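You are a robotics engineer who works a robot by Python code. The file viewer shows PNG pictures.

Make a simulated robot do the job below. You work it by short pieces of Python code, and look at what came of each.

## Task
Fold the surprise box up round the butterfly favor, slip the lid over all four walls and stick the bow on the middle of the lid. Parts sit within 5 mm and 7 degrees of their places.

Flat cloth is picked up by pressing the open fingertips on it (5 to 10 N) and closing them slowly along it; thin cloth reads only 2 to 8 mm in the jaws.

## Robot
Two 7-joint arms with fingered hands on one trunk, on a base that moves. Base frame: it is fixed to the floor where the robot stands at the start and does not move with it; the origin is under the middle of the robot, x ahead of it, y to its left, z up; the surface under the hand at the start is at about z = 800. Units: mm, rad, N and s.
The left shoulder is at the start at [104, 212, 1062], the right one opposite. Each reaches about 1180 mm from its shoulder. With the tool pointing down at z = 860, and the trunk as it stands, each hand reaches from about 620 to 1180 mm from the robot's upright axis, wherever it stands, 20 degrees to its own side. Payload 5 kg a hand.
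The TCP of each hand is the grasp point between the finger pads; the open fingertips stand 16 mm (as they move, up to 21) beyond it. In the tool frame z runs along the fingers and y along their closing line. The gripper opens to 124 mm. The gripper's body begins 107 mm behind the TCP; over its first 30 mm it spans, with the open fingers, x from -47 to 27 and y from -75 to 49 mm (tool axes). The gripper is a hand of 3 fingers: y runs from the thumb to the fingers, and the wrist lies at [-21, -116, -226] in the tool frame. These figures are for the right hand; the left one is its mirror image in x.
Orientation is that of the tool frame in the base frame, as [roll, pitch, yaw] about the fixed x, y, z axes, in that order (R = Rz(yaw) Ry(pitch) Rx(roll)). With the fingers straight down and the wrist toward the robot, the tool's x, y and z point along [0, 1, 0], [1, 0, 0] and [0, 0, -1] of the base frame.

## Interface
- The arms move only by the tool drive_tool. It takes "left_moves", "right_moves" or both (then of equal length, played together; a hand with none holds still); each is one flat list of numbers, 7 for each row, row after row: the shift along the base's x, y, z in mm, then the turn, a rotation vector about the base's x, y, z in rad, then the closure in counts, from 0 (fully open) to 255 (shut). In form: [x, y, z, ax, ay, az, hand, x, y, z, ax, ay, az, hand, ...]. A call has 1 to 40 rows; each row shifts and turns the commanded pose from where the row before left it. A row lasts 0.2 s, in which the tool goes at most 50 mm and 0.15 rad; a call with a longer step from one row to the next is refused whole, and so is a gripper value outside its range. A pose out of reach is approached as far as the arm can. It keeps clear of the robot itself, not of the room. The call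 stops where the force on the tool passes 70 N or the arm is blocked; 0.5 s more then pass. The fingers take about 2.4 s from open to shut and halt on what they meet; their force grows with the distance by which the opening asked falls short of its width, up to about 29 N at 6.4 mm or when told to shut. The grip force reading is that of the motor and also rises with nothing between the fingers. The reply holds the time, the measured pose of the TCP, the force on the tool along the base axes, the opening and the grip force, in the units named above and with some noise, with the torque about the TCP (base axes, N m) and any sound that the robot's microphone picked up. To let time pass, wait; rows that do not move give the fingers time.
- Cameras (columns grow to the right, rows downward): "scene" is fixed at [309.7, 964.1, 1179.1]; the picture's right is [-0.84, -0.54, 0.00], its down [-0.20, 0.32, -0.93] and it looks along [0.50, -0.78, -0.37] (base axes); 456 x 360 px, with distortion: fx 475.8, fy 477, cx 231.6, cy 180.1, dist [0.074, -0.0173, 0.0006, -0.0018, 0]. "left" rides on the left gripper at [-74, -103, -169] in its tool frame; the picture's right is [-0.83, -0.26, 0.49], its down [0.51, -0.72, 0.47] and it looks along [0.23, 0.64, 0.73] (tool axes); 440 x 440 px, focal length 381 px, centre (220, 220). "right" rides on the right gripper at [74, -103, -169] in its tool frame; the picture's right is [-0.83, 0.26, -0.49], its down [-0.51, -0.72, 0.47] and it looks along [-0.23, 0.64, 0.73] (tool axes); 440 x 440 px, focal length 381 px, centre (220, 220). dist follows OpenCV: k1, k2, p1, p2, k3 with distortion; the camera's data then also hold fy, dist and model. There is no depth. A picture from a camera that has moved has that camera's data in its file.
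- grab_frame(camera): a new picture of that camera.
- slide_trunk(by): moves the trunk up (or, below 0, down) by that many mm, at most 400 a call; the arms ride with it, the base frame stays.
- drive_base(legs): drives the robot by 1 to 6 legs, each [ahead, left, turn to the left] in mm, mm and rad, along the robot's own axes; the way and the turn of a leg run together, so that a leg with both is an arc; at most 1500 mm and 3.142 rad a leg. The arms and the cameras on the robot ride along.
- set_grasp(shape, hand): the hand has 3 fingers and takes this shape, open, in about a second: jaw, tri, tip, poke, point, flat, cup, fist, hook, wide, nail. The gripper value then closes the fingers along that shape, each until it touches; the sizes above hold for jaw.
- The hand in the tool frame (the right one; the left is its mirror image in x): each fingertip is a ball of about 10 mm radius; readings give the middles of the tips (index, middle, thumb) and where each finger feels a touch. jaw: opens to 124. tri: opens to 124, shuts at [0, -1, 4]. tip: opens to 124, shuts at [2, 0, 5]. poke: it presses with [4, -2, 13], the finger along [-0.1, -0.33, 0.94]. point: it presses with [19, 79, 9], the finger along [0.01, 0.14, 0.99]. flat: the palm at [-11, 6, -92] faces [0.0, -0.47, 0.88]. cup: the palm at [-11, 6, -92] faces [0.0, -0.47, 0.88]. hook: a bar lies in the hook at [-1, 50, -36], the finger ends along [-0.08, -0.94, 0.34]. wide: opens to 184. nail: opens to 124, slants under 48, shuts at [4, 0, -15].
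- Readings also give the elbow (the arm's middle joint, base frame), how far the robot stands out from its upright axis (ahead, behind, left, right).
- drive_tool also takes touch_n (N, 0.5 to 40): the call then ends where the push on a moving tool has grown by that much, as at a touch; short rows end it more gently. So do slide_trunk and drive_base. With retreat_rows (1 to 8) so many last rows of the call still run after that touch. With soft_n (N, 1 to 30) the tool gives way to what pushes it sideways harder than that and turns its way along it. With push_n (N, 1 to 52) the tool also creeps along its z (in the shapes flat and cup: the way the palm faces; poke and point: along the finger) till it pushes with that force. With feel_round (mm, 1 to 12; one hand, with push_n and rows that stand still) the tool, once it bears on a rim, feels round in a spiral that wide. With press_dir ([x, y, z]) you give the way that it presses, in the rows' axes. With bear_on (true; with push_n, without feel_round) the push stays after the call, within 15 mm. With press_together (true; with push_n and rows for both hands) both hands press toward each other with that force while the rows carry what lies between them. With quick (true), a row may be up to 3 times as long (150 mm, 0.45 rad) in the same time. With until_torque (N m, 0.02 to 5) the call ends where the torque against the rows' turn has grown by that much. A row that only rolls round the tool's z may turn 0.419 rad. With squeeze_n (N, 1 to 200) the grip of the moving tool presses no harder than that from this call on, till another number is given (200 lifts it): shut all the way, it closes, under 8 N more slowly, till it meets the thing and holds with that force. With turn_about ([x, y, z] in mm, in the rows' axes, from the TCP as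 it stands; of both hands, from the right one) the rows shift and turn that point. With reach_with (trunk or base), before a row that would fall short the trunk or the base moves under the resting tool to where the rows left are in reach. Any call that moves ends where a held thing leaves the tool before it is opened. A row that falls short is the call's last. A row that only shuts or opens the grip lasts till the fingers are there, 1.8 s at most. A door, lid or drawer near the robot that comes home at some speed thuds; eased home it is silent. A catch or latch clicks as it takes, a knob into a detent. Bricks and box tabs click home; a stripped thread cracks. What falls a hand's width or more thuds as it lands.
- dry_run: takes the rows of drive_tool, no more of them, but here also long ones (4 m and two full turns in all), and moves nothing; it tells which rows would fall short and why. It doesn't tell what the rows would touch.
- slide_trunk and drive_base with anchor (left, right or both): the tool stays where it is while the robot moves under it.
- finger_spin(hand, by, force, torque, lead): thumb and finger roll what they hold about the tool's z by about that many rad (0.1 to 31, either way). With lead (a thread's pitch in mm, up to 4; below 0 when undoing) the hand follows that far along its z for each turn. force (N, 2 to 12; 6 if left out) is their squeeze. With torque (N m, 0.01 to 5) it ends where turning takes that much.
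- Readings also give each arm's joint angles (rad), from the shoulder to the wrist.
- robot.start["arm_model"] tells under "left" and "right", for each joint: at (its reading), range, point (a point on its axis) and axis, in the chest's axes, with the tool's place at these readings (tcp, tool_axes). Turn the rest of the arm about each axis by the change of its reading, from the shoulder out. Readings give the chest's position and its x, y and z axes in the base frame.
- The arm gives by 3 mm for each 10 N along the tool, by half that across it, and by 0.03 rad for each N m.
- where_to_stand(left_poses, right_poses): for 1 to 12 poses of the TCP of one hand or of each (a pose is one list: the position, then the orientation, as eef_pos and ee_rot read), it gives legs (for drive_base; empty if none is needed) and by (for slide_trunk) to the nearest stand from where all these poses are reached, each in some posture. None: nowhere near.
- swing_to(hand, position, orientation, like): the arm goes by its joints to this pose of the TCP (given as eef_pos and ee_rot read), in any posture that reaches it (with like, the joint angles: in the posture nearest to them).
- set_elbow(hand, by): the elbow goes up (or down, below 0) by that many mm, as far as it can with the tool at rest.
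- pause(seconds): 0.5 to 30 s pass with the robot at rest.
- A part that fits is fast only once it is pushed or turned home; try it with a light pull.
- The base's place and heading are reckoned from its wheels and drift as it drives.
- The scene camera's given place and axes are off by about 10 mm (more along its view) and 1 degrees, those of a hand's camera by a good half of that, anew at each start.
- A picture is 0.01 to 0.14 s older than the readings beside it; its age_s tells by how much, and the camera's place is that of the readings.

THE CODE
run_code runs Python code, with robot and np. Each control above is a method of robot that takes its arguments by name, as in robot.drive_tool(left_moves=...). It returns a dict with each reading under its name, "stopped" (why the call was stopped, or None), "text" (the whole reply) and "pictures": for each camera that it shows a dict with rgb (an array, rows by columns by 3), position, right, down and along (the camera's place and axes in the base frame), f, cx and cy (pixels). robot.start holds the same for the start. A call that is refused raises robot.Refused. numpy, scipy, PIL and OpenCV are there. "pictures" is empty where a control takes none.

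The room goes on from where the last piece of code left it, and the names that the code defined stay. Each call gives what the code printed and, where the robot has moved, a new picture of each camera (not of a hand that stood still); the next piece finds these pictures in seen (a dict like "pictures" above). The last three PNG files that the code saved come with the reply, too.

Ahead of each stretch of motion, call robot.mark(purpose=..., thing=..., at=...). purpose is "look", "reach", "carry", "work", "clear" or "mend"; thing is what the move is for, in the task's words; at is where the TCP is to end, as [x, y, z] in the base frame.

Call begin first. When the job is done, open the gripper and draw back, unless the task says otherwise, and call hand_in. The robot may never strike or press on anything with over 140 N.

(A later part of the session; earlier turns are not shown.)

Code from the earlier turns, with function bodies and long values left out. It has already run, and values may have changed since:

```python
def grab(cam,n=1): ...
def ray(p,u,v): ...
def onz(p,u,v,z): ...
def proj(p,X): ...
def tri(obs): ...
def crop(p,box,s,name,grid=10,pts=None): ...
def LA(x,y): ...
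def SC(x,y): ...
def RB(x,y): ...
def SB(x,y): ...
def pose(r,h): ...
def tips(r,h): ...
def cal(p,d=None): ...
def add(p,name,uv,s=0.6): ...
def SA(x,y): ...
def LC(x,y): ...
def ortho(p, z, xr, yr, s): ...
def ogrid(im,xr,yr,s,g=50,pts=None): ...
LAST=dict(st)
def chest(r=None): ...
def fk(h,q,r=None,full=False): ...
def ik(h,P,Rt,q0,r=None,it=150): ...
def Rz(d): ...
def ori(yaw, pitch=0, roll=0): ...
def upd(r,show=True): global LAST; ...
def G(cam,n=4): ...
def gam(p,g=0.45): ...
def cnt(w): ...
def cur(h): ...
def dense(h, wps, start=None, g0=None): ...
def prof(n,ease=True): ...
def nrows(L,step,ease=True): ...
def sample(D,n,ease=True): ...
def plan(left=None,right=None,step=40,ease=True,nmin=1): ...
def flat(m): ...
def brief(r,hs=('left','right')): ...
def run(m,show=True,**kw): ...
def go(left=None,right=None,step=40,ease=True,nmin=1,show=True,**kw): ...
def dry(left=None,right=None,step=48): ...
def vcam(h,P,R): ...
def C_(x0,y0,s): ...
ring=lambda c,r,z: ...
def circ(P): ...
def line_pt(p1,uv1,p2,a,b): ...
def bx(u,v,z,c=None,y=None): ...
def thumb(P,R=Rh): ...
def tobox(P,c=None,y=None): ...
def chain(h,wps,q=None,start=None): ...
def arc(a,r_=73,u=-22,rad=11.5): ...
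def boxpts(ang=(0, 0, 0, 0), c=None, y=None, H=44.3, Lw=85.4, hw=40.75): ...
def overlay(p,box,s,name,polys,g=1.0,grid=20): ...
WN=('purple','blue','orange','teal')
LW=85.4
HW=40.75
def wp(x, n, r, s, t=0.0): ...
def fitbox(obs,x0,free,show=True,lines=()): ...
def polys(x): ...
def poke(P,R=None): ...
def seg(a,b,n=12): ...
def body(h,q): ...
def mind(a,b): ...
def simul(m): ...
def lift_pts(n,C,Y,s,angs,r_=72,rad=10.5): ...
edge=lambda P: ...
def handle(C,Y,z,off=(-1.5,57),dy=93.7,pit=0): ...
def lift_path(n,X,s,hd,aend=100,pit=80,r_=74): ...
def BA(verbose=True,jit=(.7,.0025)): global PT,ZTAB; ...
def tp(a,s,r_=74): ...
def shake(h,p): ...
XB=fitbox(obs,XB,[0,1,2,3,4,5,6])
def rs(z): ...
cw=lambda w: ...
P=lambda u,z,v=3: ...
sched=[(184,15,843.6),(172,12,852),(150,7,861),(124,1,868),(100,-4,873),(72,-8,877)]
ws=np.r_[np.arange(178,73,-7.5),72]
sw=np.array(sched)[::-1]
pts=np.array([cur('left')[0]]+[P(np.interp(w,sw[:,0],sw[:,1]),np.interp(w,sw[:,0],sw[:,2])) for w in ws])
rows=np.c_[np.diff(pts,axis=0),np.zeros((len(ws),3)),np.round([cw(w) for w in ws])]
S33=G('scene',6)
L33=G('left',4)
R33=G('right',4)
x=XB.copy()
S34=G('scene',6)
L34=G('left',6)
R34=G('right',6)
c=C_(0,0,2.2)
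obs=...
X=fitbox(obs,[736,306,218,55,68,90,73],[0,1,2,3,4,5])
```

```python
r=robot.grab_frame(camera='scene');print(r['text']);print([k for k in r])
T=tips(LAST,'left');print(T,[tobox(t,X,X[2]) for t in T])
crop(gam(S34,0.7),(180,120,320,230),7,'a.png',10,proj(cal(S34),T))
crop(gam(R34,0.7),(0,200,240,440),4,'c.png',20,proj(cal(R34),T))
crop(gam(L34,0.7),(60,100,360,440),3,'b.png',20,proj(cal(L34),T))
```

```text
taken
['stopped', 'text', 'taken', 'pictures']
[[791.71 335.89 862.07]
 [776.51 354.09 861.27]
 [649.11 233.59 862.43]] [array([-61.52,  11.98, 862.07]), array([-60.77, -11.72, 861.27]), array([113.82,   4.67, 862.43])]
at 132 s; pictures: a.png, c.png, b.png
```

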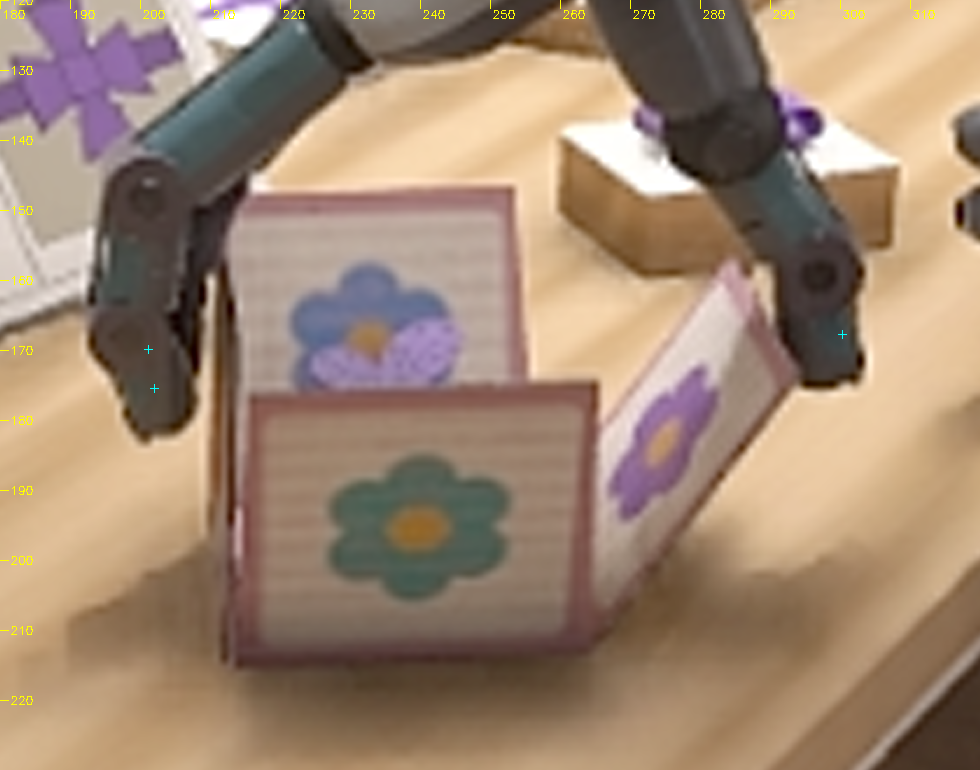

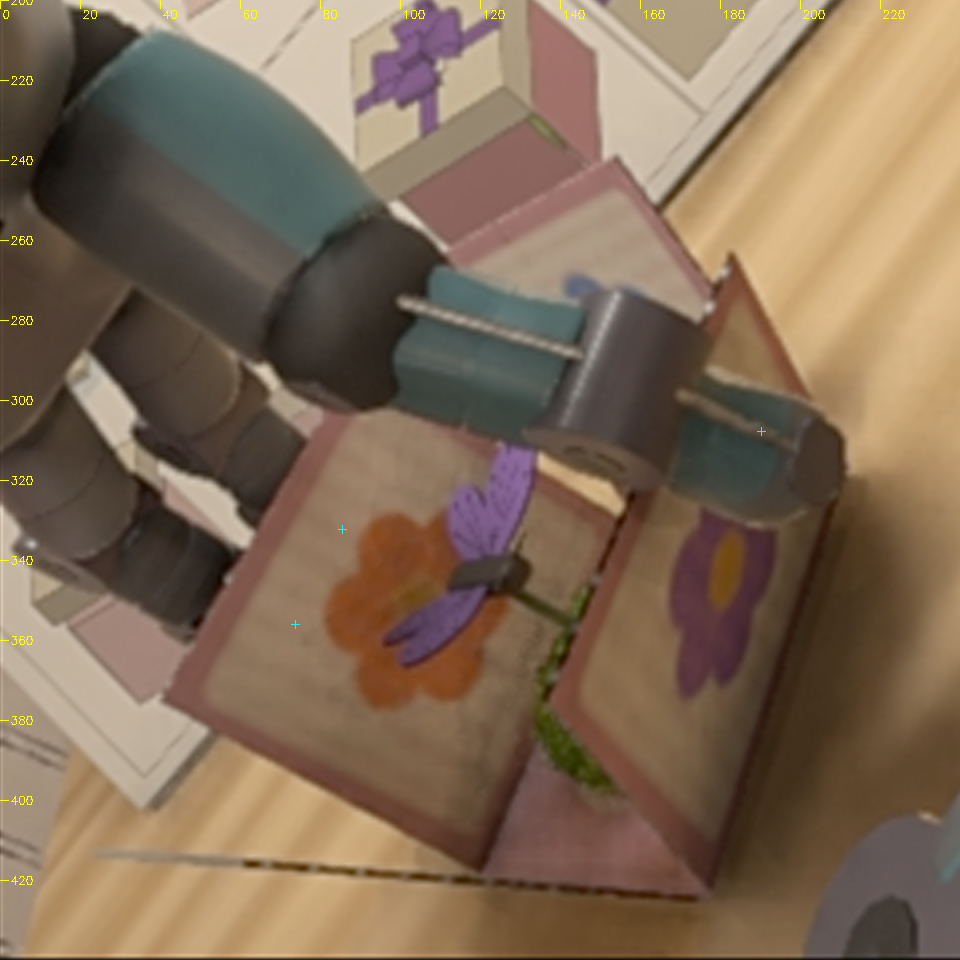

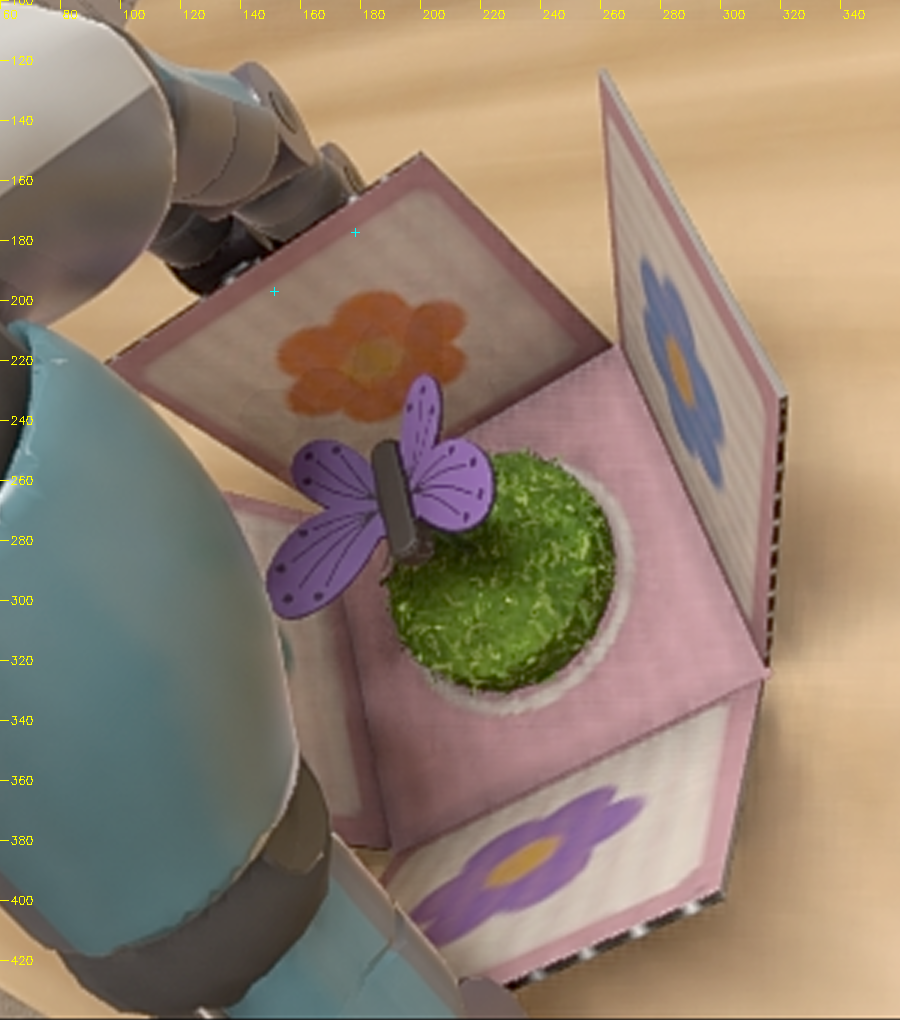

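```python
XB=X.copy()
p0,R0=cur('left')
print(tobox(p0,XB,XB[2]))
W=[163.8,150,124,100,72];U=[26.5,23,17,8,0];Z=[855.1,864.5,873,877,877]
def sched(ws,p0,v=3):
    rows=[];p=np.array(p0)
    for w in ws:
        q=bx(np.interp(-w,-np.array(W),U),v,np.interp(-w,-np.array(W),Z),XB,XB[2])
        rows.append(list(q-p)+[0,0,0,cw(w)]);p=q
    return np.array(rows),p
rows,pe=sched([157,150,143,135,127,119,111,103],p0)
print(rows.round(1))
robot.mark(purpose='work',thing='purple and orange walls of the surprise box',at=list(map(float,pe)))
r=run({'left_moves':rows})
print(r['text'])
T=tips(LAST,'left');print([tobox(t,XB,XB[2]) for t in T])
S35=G('scene',4);L35=G('left',4);R35=G('right',4)
crop(gam(S35,0.7),(180,120,320,230),7,'a.png',10,proj(cal(S35),T))
```

```text
[ 26.45   3.83 855.1 ]
[[  0.8   1.7   4.6   0.    0.    0.   37.4]
 [  1.4   1.1   4.8   0.    0.    0.   47.1]
 [  1.3   1.    2.3   0.    0.    0.   56.8]
 [  1.5   1.1   2.6   0.    0.    0.   67.9]
 [  1.5   1.1   2.6   0.    0.    0.   79. ]
 [  2.    1.6   1.8   0.    0.    0.   90.1]
 [  2.4   1.8   1.3   0.    0.    0.  101.2]
 [  2.4   1.8   1.3   0.    0.    0.  112.3]]
t 134.4 stopped None
left [731.1, 300.5, 874.7] [-3.139, -0.001, 2.241] F [0.2, -0.5, 0.3] M [0.03, 0.0, 0.05] w 106.0 0.0 
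   q [2.604, 1.016, -1.95, 2.087, 1.082, -1.534, 1.751] elb [366.9, 599.7, 1155.2] tips [[-7.7, 59.5, 6.3], [14.3, 63.2, 5.2], [-0.2, -61.6, 3.4]]
time_s: 134.4
left_eef_pos: [731.1, 300.5, 874.7]
left_ee_rot: [-3.139, -0.001, 2.241]
left_wrist_force: [0.2, -0.5, 0.3]
left_moment: [0.03, 0.0, 0.05]
left_gripper_width: 106.0
left_gripper_force: 0.0
left_shape: wide
left_fingertips: [[-7.7, 59.5, 6.3], [14.3, 63.2, 5.2], [-0.2, -61.6, 3.4]]
left_joint angles: [2.604, 1.016, -1.95, 2.087, 1.082, -1.534, 1.751]
left_elbow: [366.9, 599.7, 1155.2]
right_eef_pos: [611.7, 199.1, 866.0]
right_ee_rot: [3.135, -1.358, 0.707]
right_wrist_force: [-0.9, 0.2, -0.5]
right_moment: [0.01, -0.03, 0.0]
right_gripper_width: 184.0
right_gripper_force: 0.0
right_shape: wide
right_fingertips: [[9.0, 100.8, -19.4], [-14.9, 102.5, -17.8], [0.2, -103.1, -19.6]]
right_joint angles: [1.066, 0.065, -1.145, 2.225, -0.815, -1.574, 2.299]
right_elbow: [311.3, -208.8, 630.6]
left joints allow a turn about the tool's z of: [4.363, -1.396]
trunk travel left (down, up): [-252.0, 311.0]
robot x, y, heading: [-4.3, 3.3, 0.001]
stands out: [803.0, 300.0, 688.0, 305.0]
chest position: [88.3, -1.3, 1075.4]
chest axes: [[0.7956, 0.0, -0.6058], [0.0, 1.0, 0.0], [0.6058, 0.0, 0.7956]]
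[array([-51.51,   9.83, 868.24]), array([-55.08, -12.19, 869.35]), array([ 69.62,   3.08, 871.46])]
at 134 s; pictures: scene, left, a.png
```

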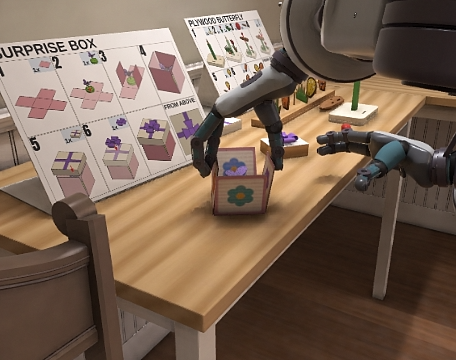

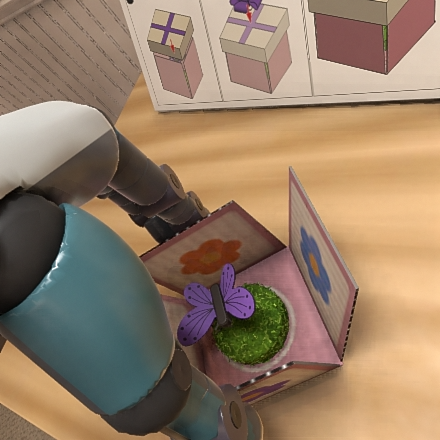

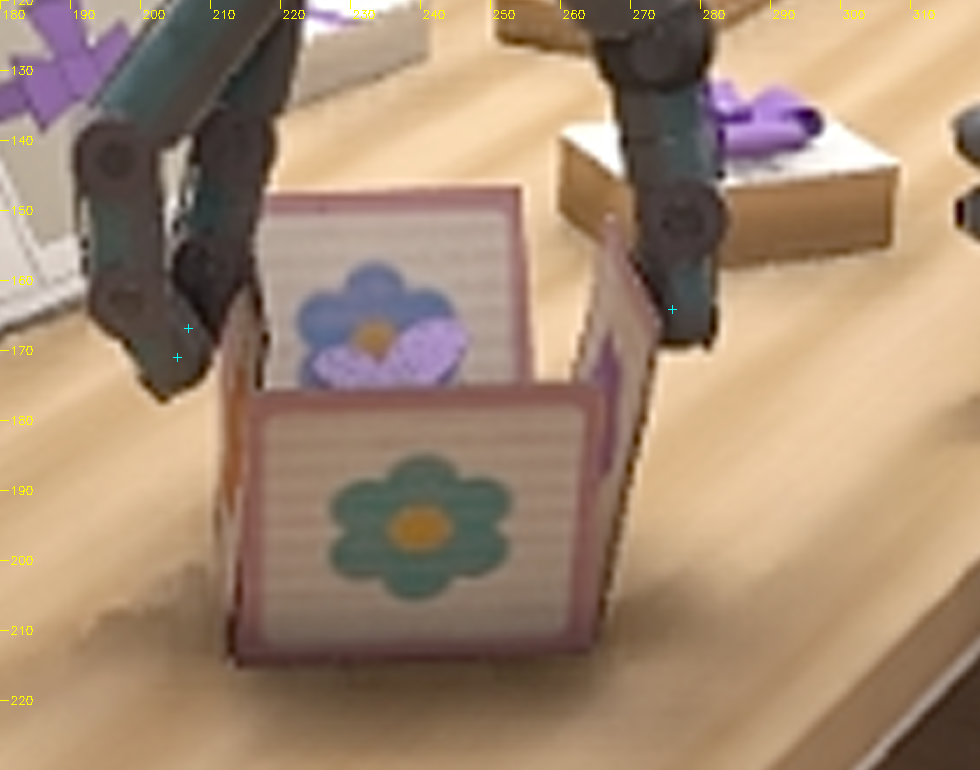

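```python
p0,R0=cur('left')
U=[26.5,23,17,7,-1]
rows,pe=sched([95,87,79,71],p0,3)
print(rows.round(1))
r=run({'left_moves':rows})
T=tips(LAST,'left');print([tobox(t,XB,XB[2]) for t in T]);print(r.get('left_touch'))
S36=G('scene',4);L36=G('left',4);R36=G('right',4)
crop(gam(S36,0.7),(180,120,320,230),7,'a.png',10,proj(cal(S36),T))
crop(gam(L36,0.8),(100,140,400,440),3.2,'b.png',20)
crop(gam(R36,0.7),(0,200,240,440),4,'c.png',20)
```

```text
[[  2.2   1.1   2.3   0.    0.    0.  123.3]
 [  1.8   1.4   0.    0.    0.    0.  134.4]
 [  1.8   1.4   0.    0.    0.    0.  145.5]
 [  1.6   1.2   0.    0.    0.    0.  156.6]]
t 135.7 stopped None
left [738.3, 305.9, 876.1] [-3.139, -0.001, 2.241] F [0.9, -0.5, 0.0] M [0.01, 0.02, 0.0] w 95.3 6.1 
   q [2.602, 1.016, -1.944, 2.066, 1.082, -1.527, 1.731] elb [366.9, 599.7, 1155.2] tips [[-8.0, 60.2, 6.1], [16.4, 56.4, 4.3], [-0.4, -49.7, 4.3]]
[array([-61.22,  10.31, 869.84]), array([-57.27, -14.07, 871.67]), array([ 48.72,   3.39, 871.93])]
None
at 136 s; pictures: scene, left, a.png, b.png, c.png
```

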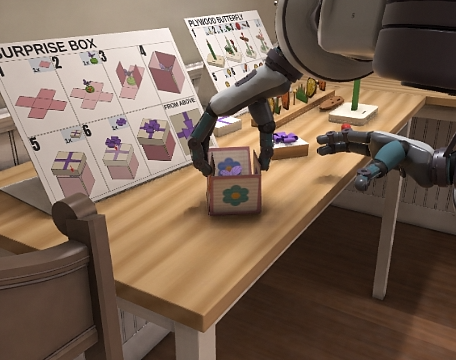

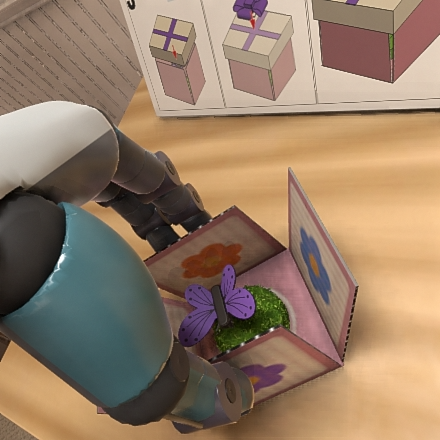

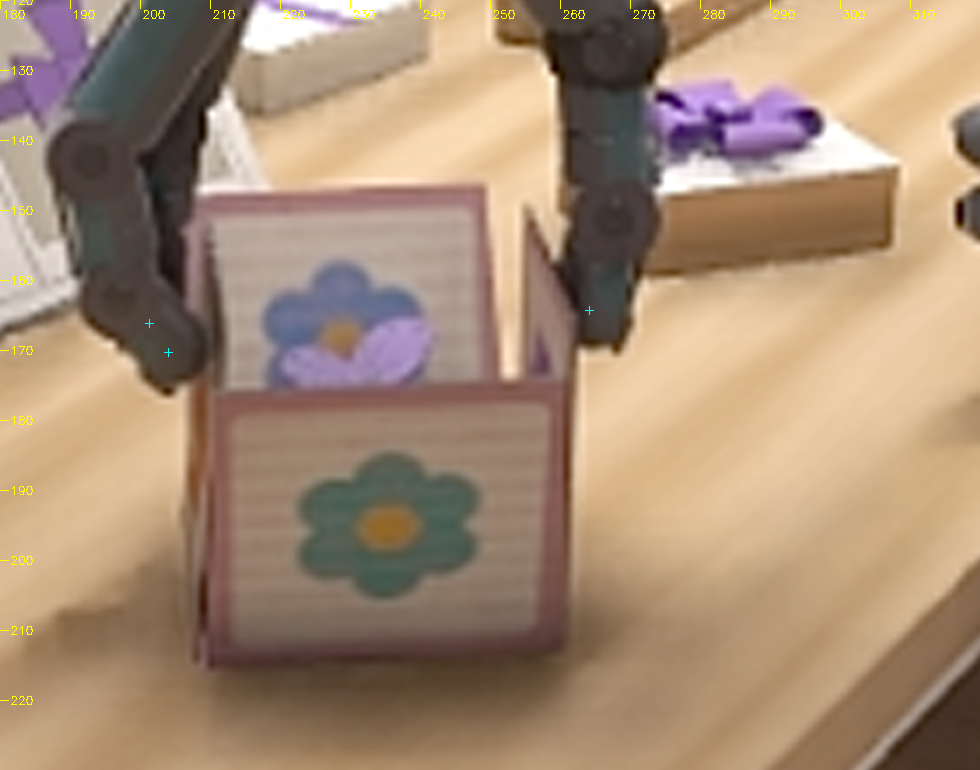

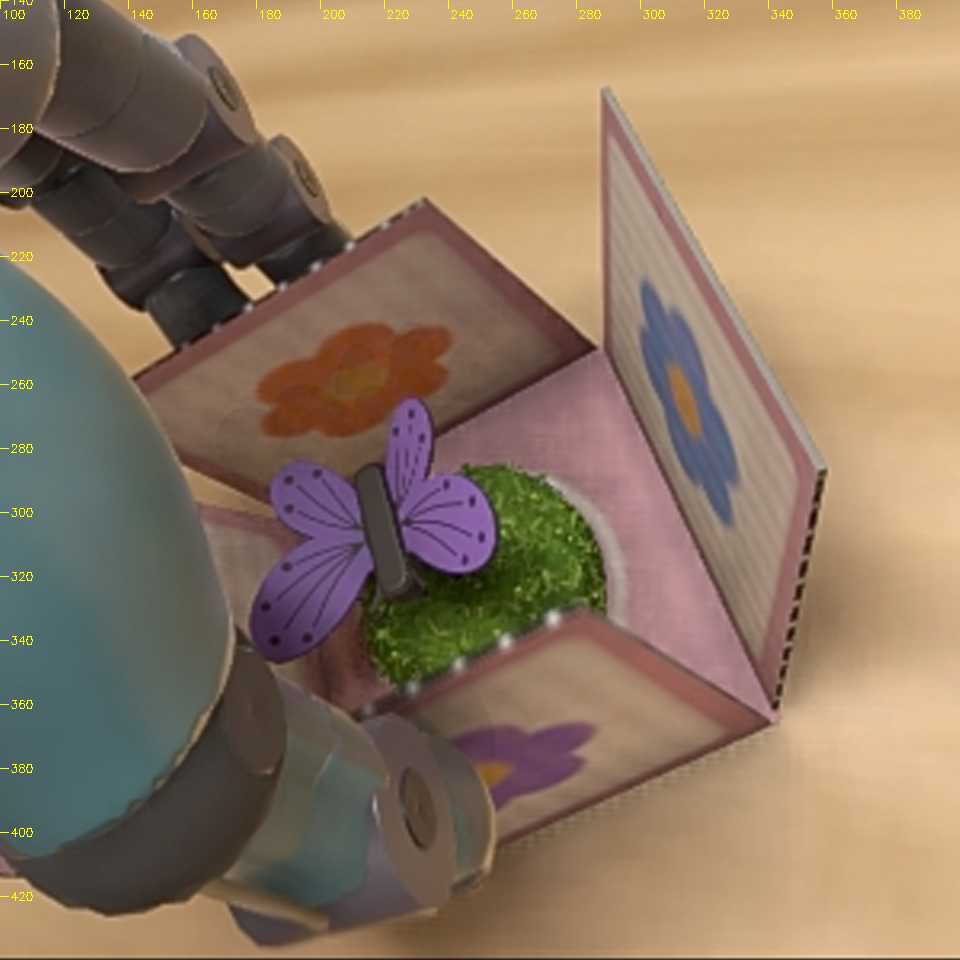

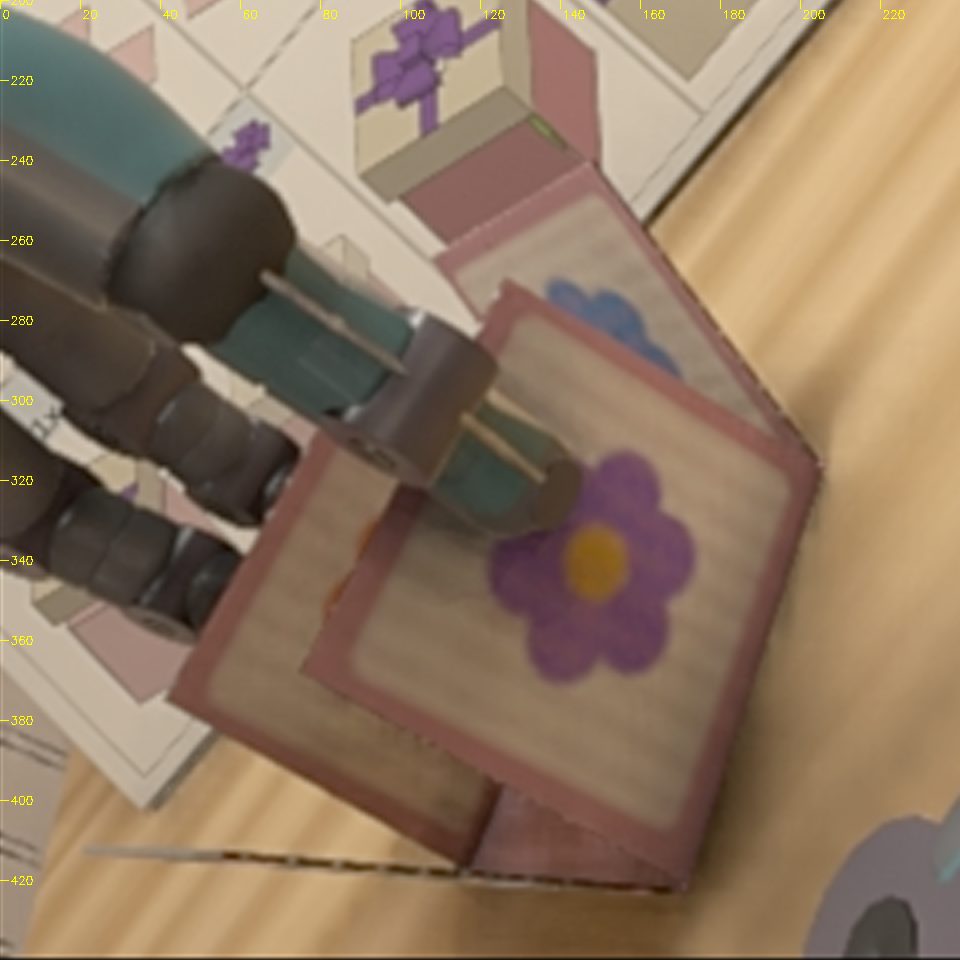

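```python
print([l for l in r['text'].split('\n') if 'touch' in l or 'sound' in l or 'click' in l])
r=upd(robot.pause(seconds=1.0),False);print('\n'.join(r['text'].split('\n')[:11]))
S37=G('scene',6);L37=G('left',6);R37=G('right',6)
T=tips(LAST,'left');print([tobox(t,XB,XB[2]) for t in T])
crop(gam(S37,0.7),(180,120,320,230),7,'a.png',10,proj(cal(S37),T))
crop(gam(L37,0.8),(100,140,400,440),3.2,'b.png',20)
crop(gam(R37,0.7),(0,200,240,440),4,'c.png',20)
```

```text
[]
time_s: 137.6
left_eef_pos: [738.3, 306.0, 876.1]
left_ee_rot: [-3.141, -0.001, 2.241]
left_wrist_force: [0.0, 0.1, -0.9]
left_mean force: [0.04, 0.01, -0.34]
left_moment: [0.0, -0.01, 0.0]
left_gripper_width: 66.6
left_gripper_force: 3.6
left_shape: wide
left_fingertips: [[-8.4, 47.9, 5.0], [15.1, 43.3, 4.7], [-1.3, -37.8, 3.8]]
left_touch: [-, [14.3, 34.2, 7.3], [0.2, -27.5, 5.2]]
[array([-48.99,  10.71, 871.06]), array([-44.25, -12.76, 871.39]), array([ 36.75,   4.14, 872.32])]
at 138 s; pictures: scene, left, a.png, b.png, c.png
```

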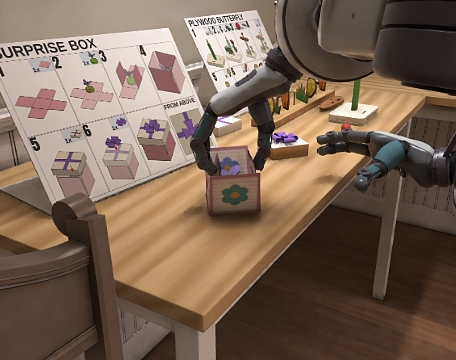

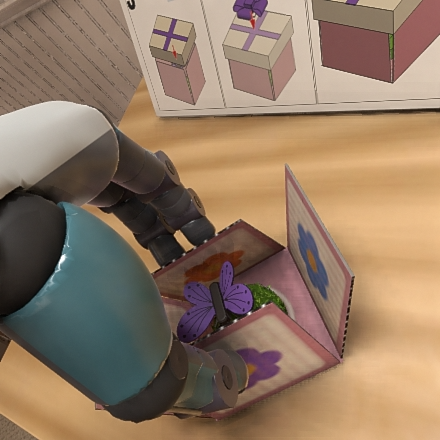

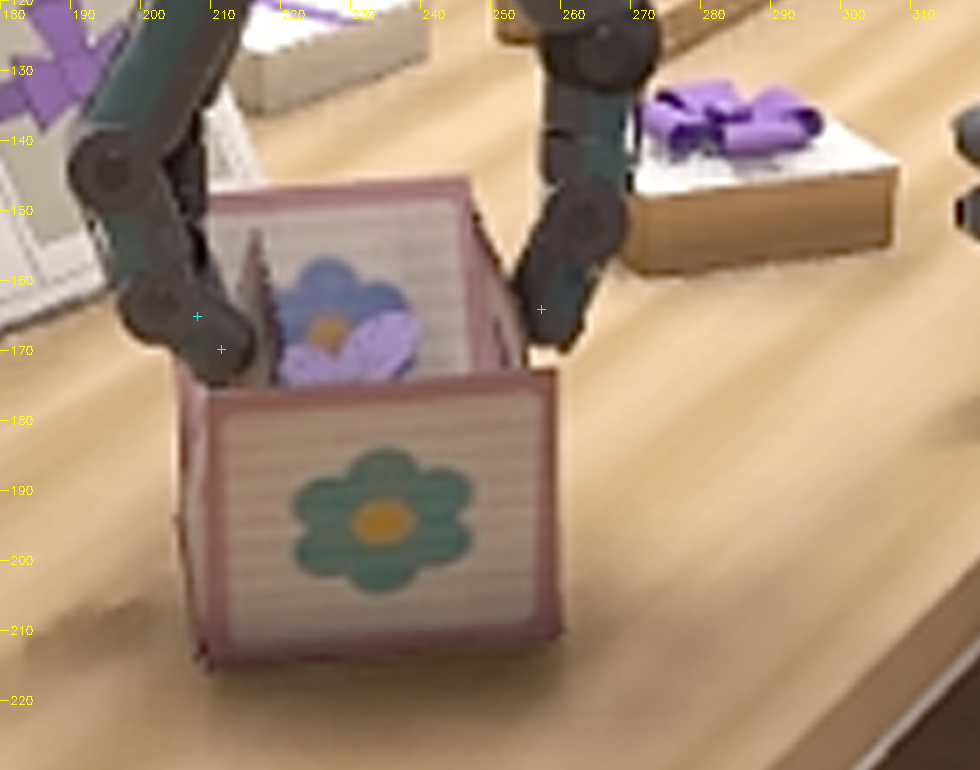

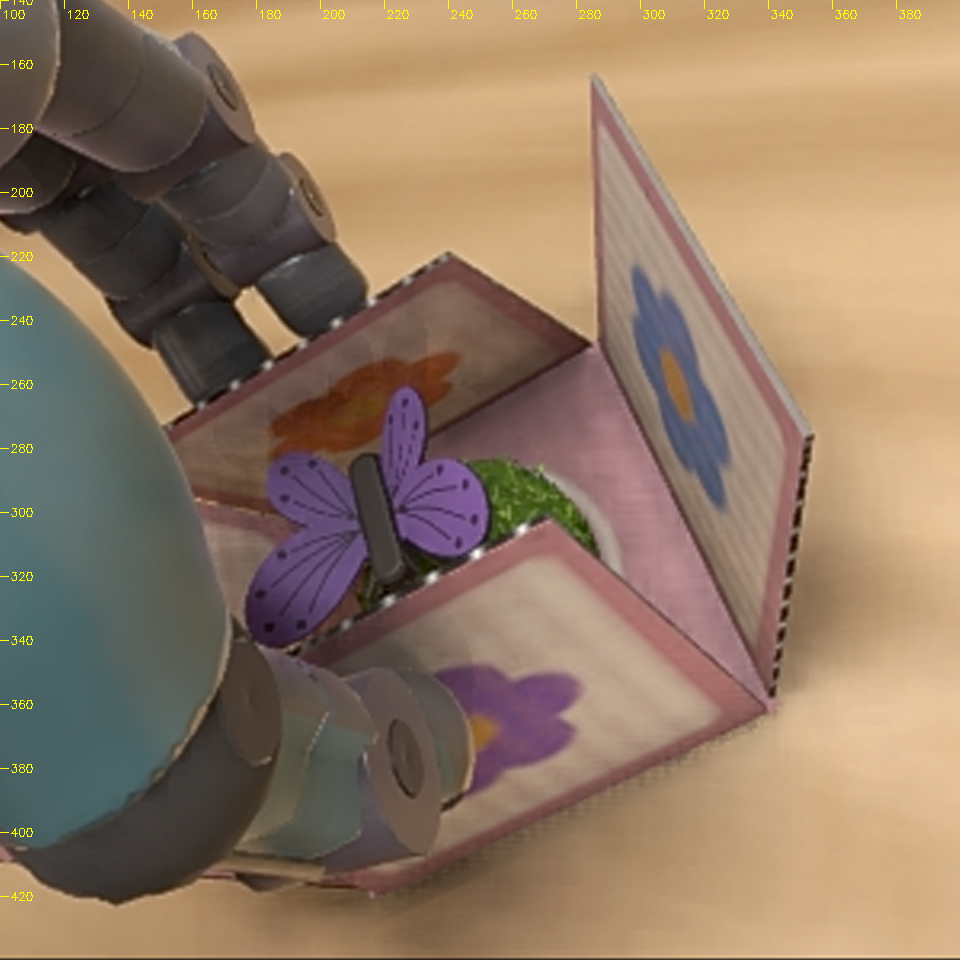

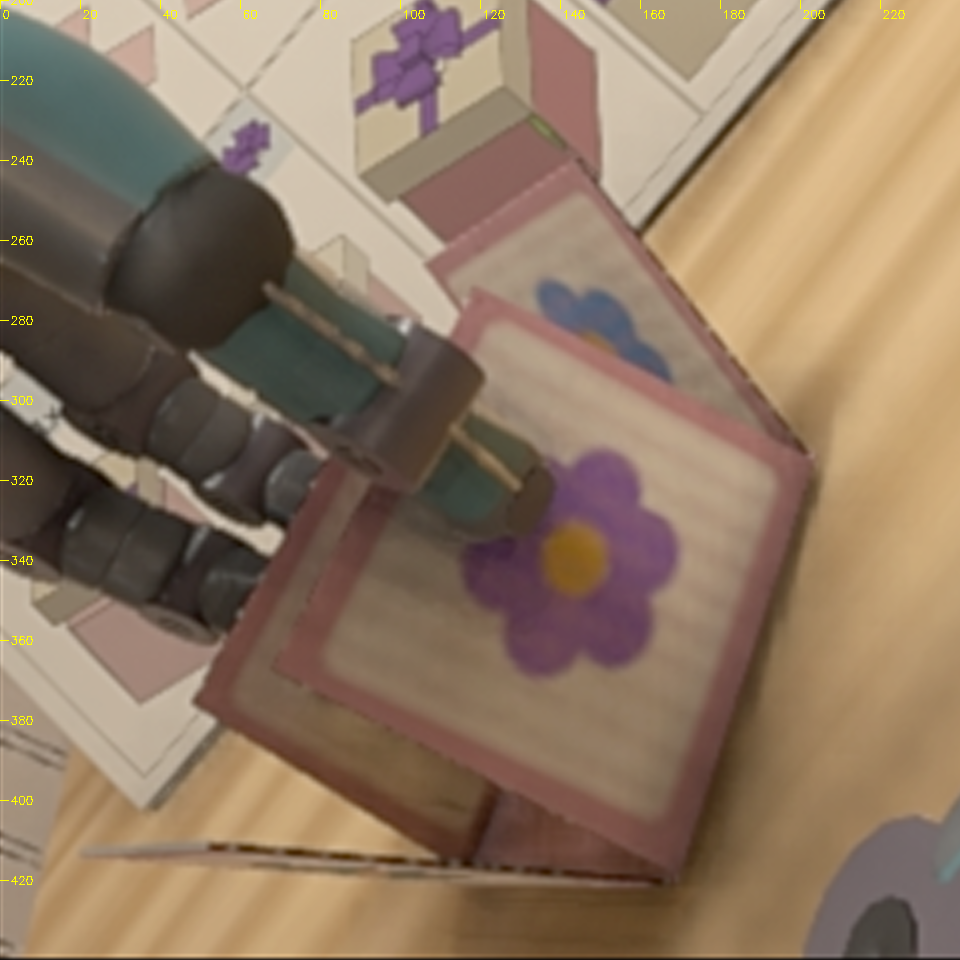

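```python
cL=C_(100,140,3.2);cR=C_(0,200,4);cS=C_(180,120,7)
obs=[(L37,cL(448,253),'orange',LW,-HW),(L37,cL(594,75),'blue',LW,HW),(L37,cL(813,434),'blue',LW,-HW),(L37,cL(549,519),'purple',LW,HW),
(R37,cR(194,701),'orange',LW,HW),(R37,cR(274,662),'purple',LW,-HW),(R37,cR(471,288),'purple',LW,HW),(R37,cR(571,158),'blue',LW,-HW),(R37,cR(427,264),'blue',LW,HW),(R37,cR(80,853),'teal',LW,-HW),
(S37,cS(470,177),'blue',LW,-HW),(S37,cS(556,367),'teal',LW,HW),(S37,cS(205,391),'teal',LW,-HW),(S37,cS(564,633),'teal',0,HW),(S37,cS(213,668),'teal',0,-HW),(S37,cS(257,230),'orange',LW,-HW),
(L37,cL(769,699),'blue',0,-HW),(L37,cL(600,338),'blue',0,HW),(R37,cR(672,878),'purple',0,-HW),(R37,cR(812,460),'purple',0,HW)]
X=fitbox(obs,[741,311,218,100,68,100,73,0,-2,2],list(range(10)))
overlay(L37,(100,140,400,440),3.2,'b.png',polys(X),0.8)
overlay(R37,(0,200,240,440),4,'c.png',polys(X),0.7)
overlay(S37,(180,120,320,230),7,'a.png',polys(X),0.7)
print(tobox(cur('left')[0],X,X[2]),[tobox(t,X,X[2]) for t in T])
```

```text
fit [743.2  310.63 219.3   95.12  66.97 106.86  72.64  -0.11  -2.57   0.67] res [-0.4  0.3  0.1  0.5 -1.3  0.2 -1.3 -0.2 -0.3 -1.1 -0.1 -0.6  1.2 -2.4
  2.2 -1.2  0.6 -1.2  0.2 -0.4 -0.  -0.2  0.4  0.6 -0.1  1.5 -2.   0.9
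  0.9  0.3  0.1 -0.1 -3.4 -2.8  0.3  7.3  2.3 -6.9 -1.   2.1]
[  6.73   0.48 876.1 ] [array([-41.03,   9.63, 871.06]), array([-36.8 , -13.94, 871.39]), array([ 44.55,   1.18, 872.32])]
at 138 s; pictures: b.png, c.png, a.png
```

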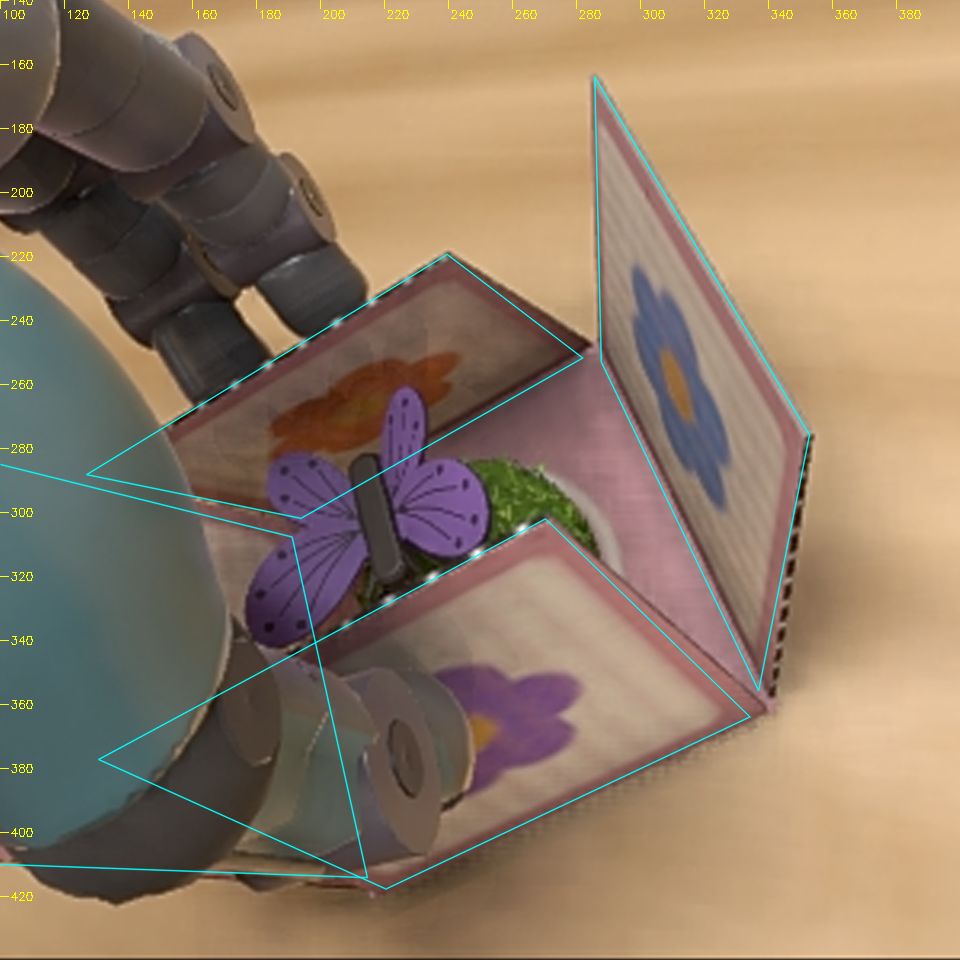

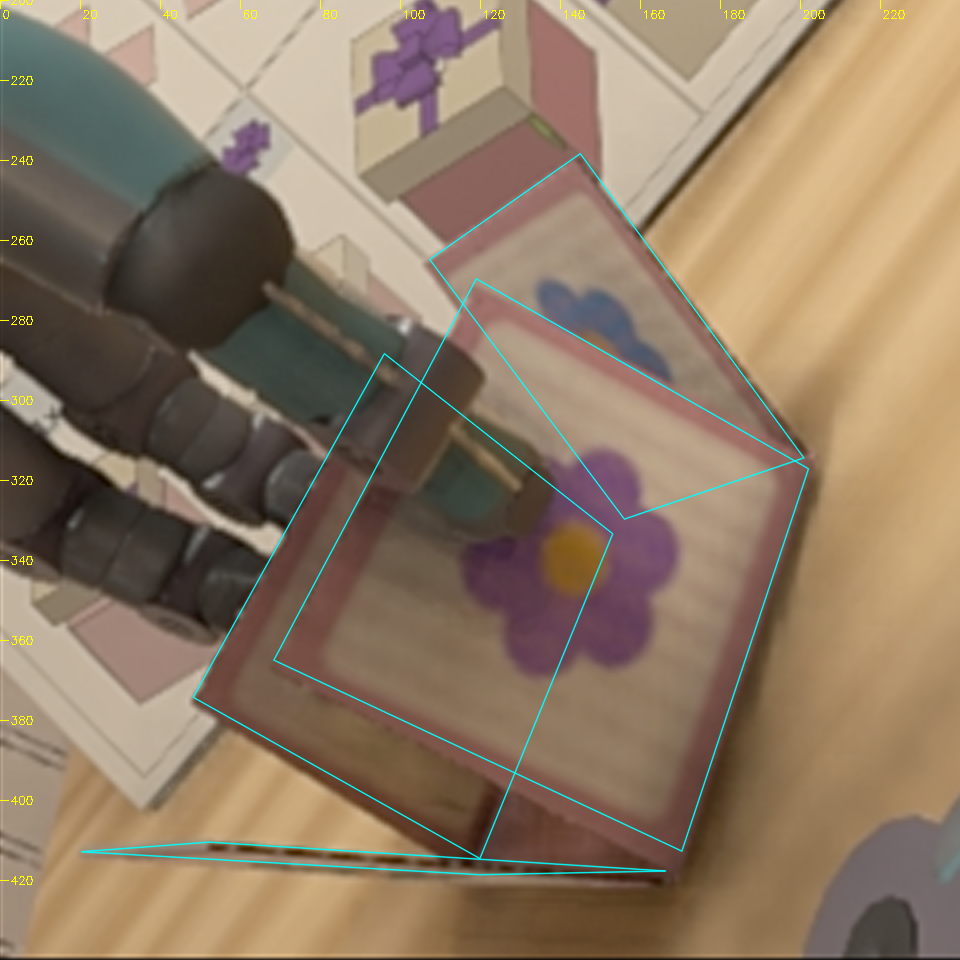

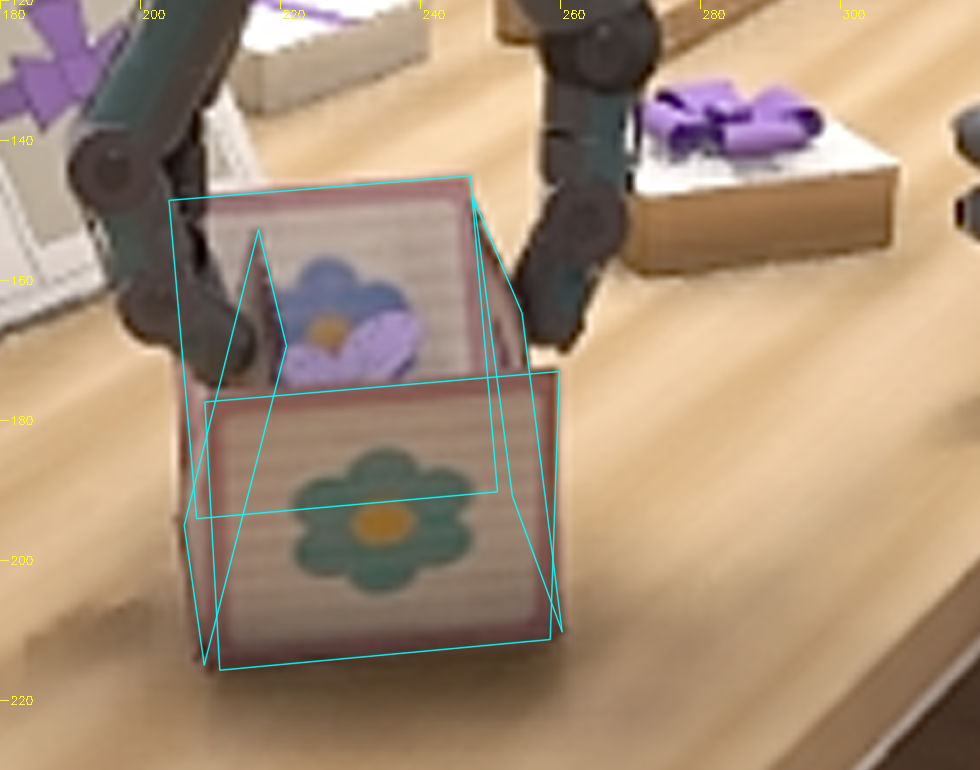

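```python
XB=X.copy();XB[0:2]=X[0:2]
Rs=shake(XB[2]-180,12);print(Rs.round(2))
pr=bx(18,-3,843,XB,XB[2]);print(pr)
print([tobox(pr+Rs@np.array(t),XB,XB[2]).round(0) for t in LAST['right_fingertips']],'cam',tobox(pr+Rs@np.array([74,-103,-169]),XB,XB[2]).round(0),'wrist',tobox(pr+Rs@np.array([-21,-116,-226]),XB,XB[2]).round(0))
pl,Rl=cur('left');print('left cam',tobox(pl+Rl@np.array([-74,-103,-169]),XB,XB[2]).round(0),'wrist',tobox(pl+Rl@np.array([21,-116,-226]),XB,XB[2]).round(0))
print(tobox(cur('right')[0],XB,XB[2]))
print(dry(right=[(pr,Rs,0)]))
```

```text
[[ 0.16  0.63  0.76]
 [ 0.13 -0.77  0.62]
 [ 0.98  0.   -0.21]]
[727.37 301.55 843.  ]
[array([ 35.,  98., 856.]), array([ 39.,  99., 832.]), array([  37., -106.,  847.])] cam [ 168. -106.  951.] wrist [ 243. -119.  869.]
left cam [ 111.   73. 1045.] wrist [ 122.  -22. 1102.]
[172.48   2.95 866.1 ]
every row is in reach
right fingertips at the last pose, as now bent (base frame): [[777.0, 213.0, 856.0], [774.0, 210.0, 831.0], [645.0, 370.0, 848.0]]
None
at 138 s; pictures: scene
```

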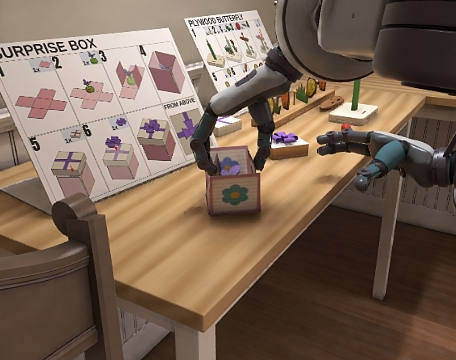

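```python
pr=bx(20,0,843,XB,XB[2])
pl,Rl=cur('left')
robot.mark(purpose='reach',thing='teal and blue walls of the surprise box',at=list(map(float,pr)))
m=plan(left=[(pl+[0,0,-2.5],None,None)],right=[(pr,Rs,0)],step=28)
print(m['left_moves'][:,6],len(m['left_moves']))
r=run(m)
print(tobox(cur('right')[0],XB,XB[2]),[tobox(t,XB,XB[2]) for t in tips(LAST,'right')]);print([l for l in r['text'].split('\n') if 'touch' in l])
S38=G('scene',4);L38=G('left',4);R38=G('right',4)
crop(gam(S38,0.7),(180,120,320,230),7,'a.png',10)
crop(gam(L38,0.8),(100,140,440,440),3,'b.png',20)
crop(gam(R38,0.7),(0,0,440,440),2.2,'c.png',20)
```

```text
[157. 157. 157. 157. 157. 157. 157. 157.] 8
t 139.8 stopped None
left [739.2, 304.6, 875.4] [-3.141, -0.001, 2.241] F [0.6, 0.2, -0.3] M [-0.02, -0.04, 0.0] w 71.3 1.4 
   q [2.597, 1.014, -1.946, 2.066, 1.079, -1.525, 1.735] elb [370.7, 600.1, 1157.0] tips [[-7.2, 47.1, 5.2], [15.9, 45.4, 5.2], [0.4, -45.5, 3.7]]
right [726.8, 298.4, 844.3] [3.139, -1.358, 0.691] F [-0.3, 0.0, -0.6] M [0.0, 0.01, 0.04] w 184.1 0.0 
   q [1.365, -0.026, -1.234, 1.819, -0.639, -1.546, 2.576] elb [426.6, -167.5, 713.7] tips [[9.0, 100.8, -19.4], [-14.9, 102.5, -17.8], [0.2, -103.1, -19.6]]
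[ 20.44  -0.93 844.3 ] [array([ 37.25,  99.91, 857.25]), array([ 40.73, 101.63, 833.55]), array([  39.82, -103.98,  848.58])]
[]
at 140 s; pictures: scene, right, left, a.png, b.png, c.png
```

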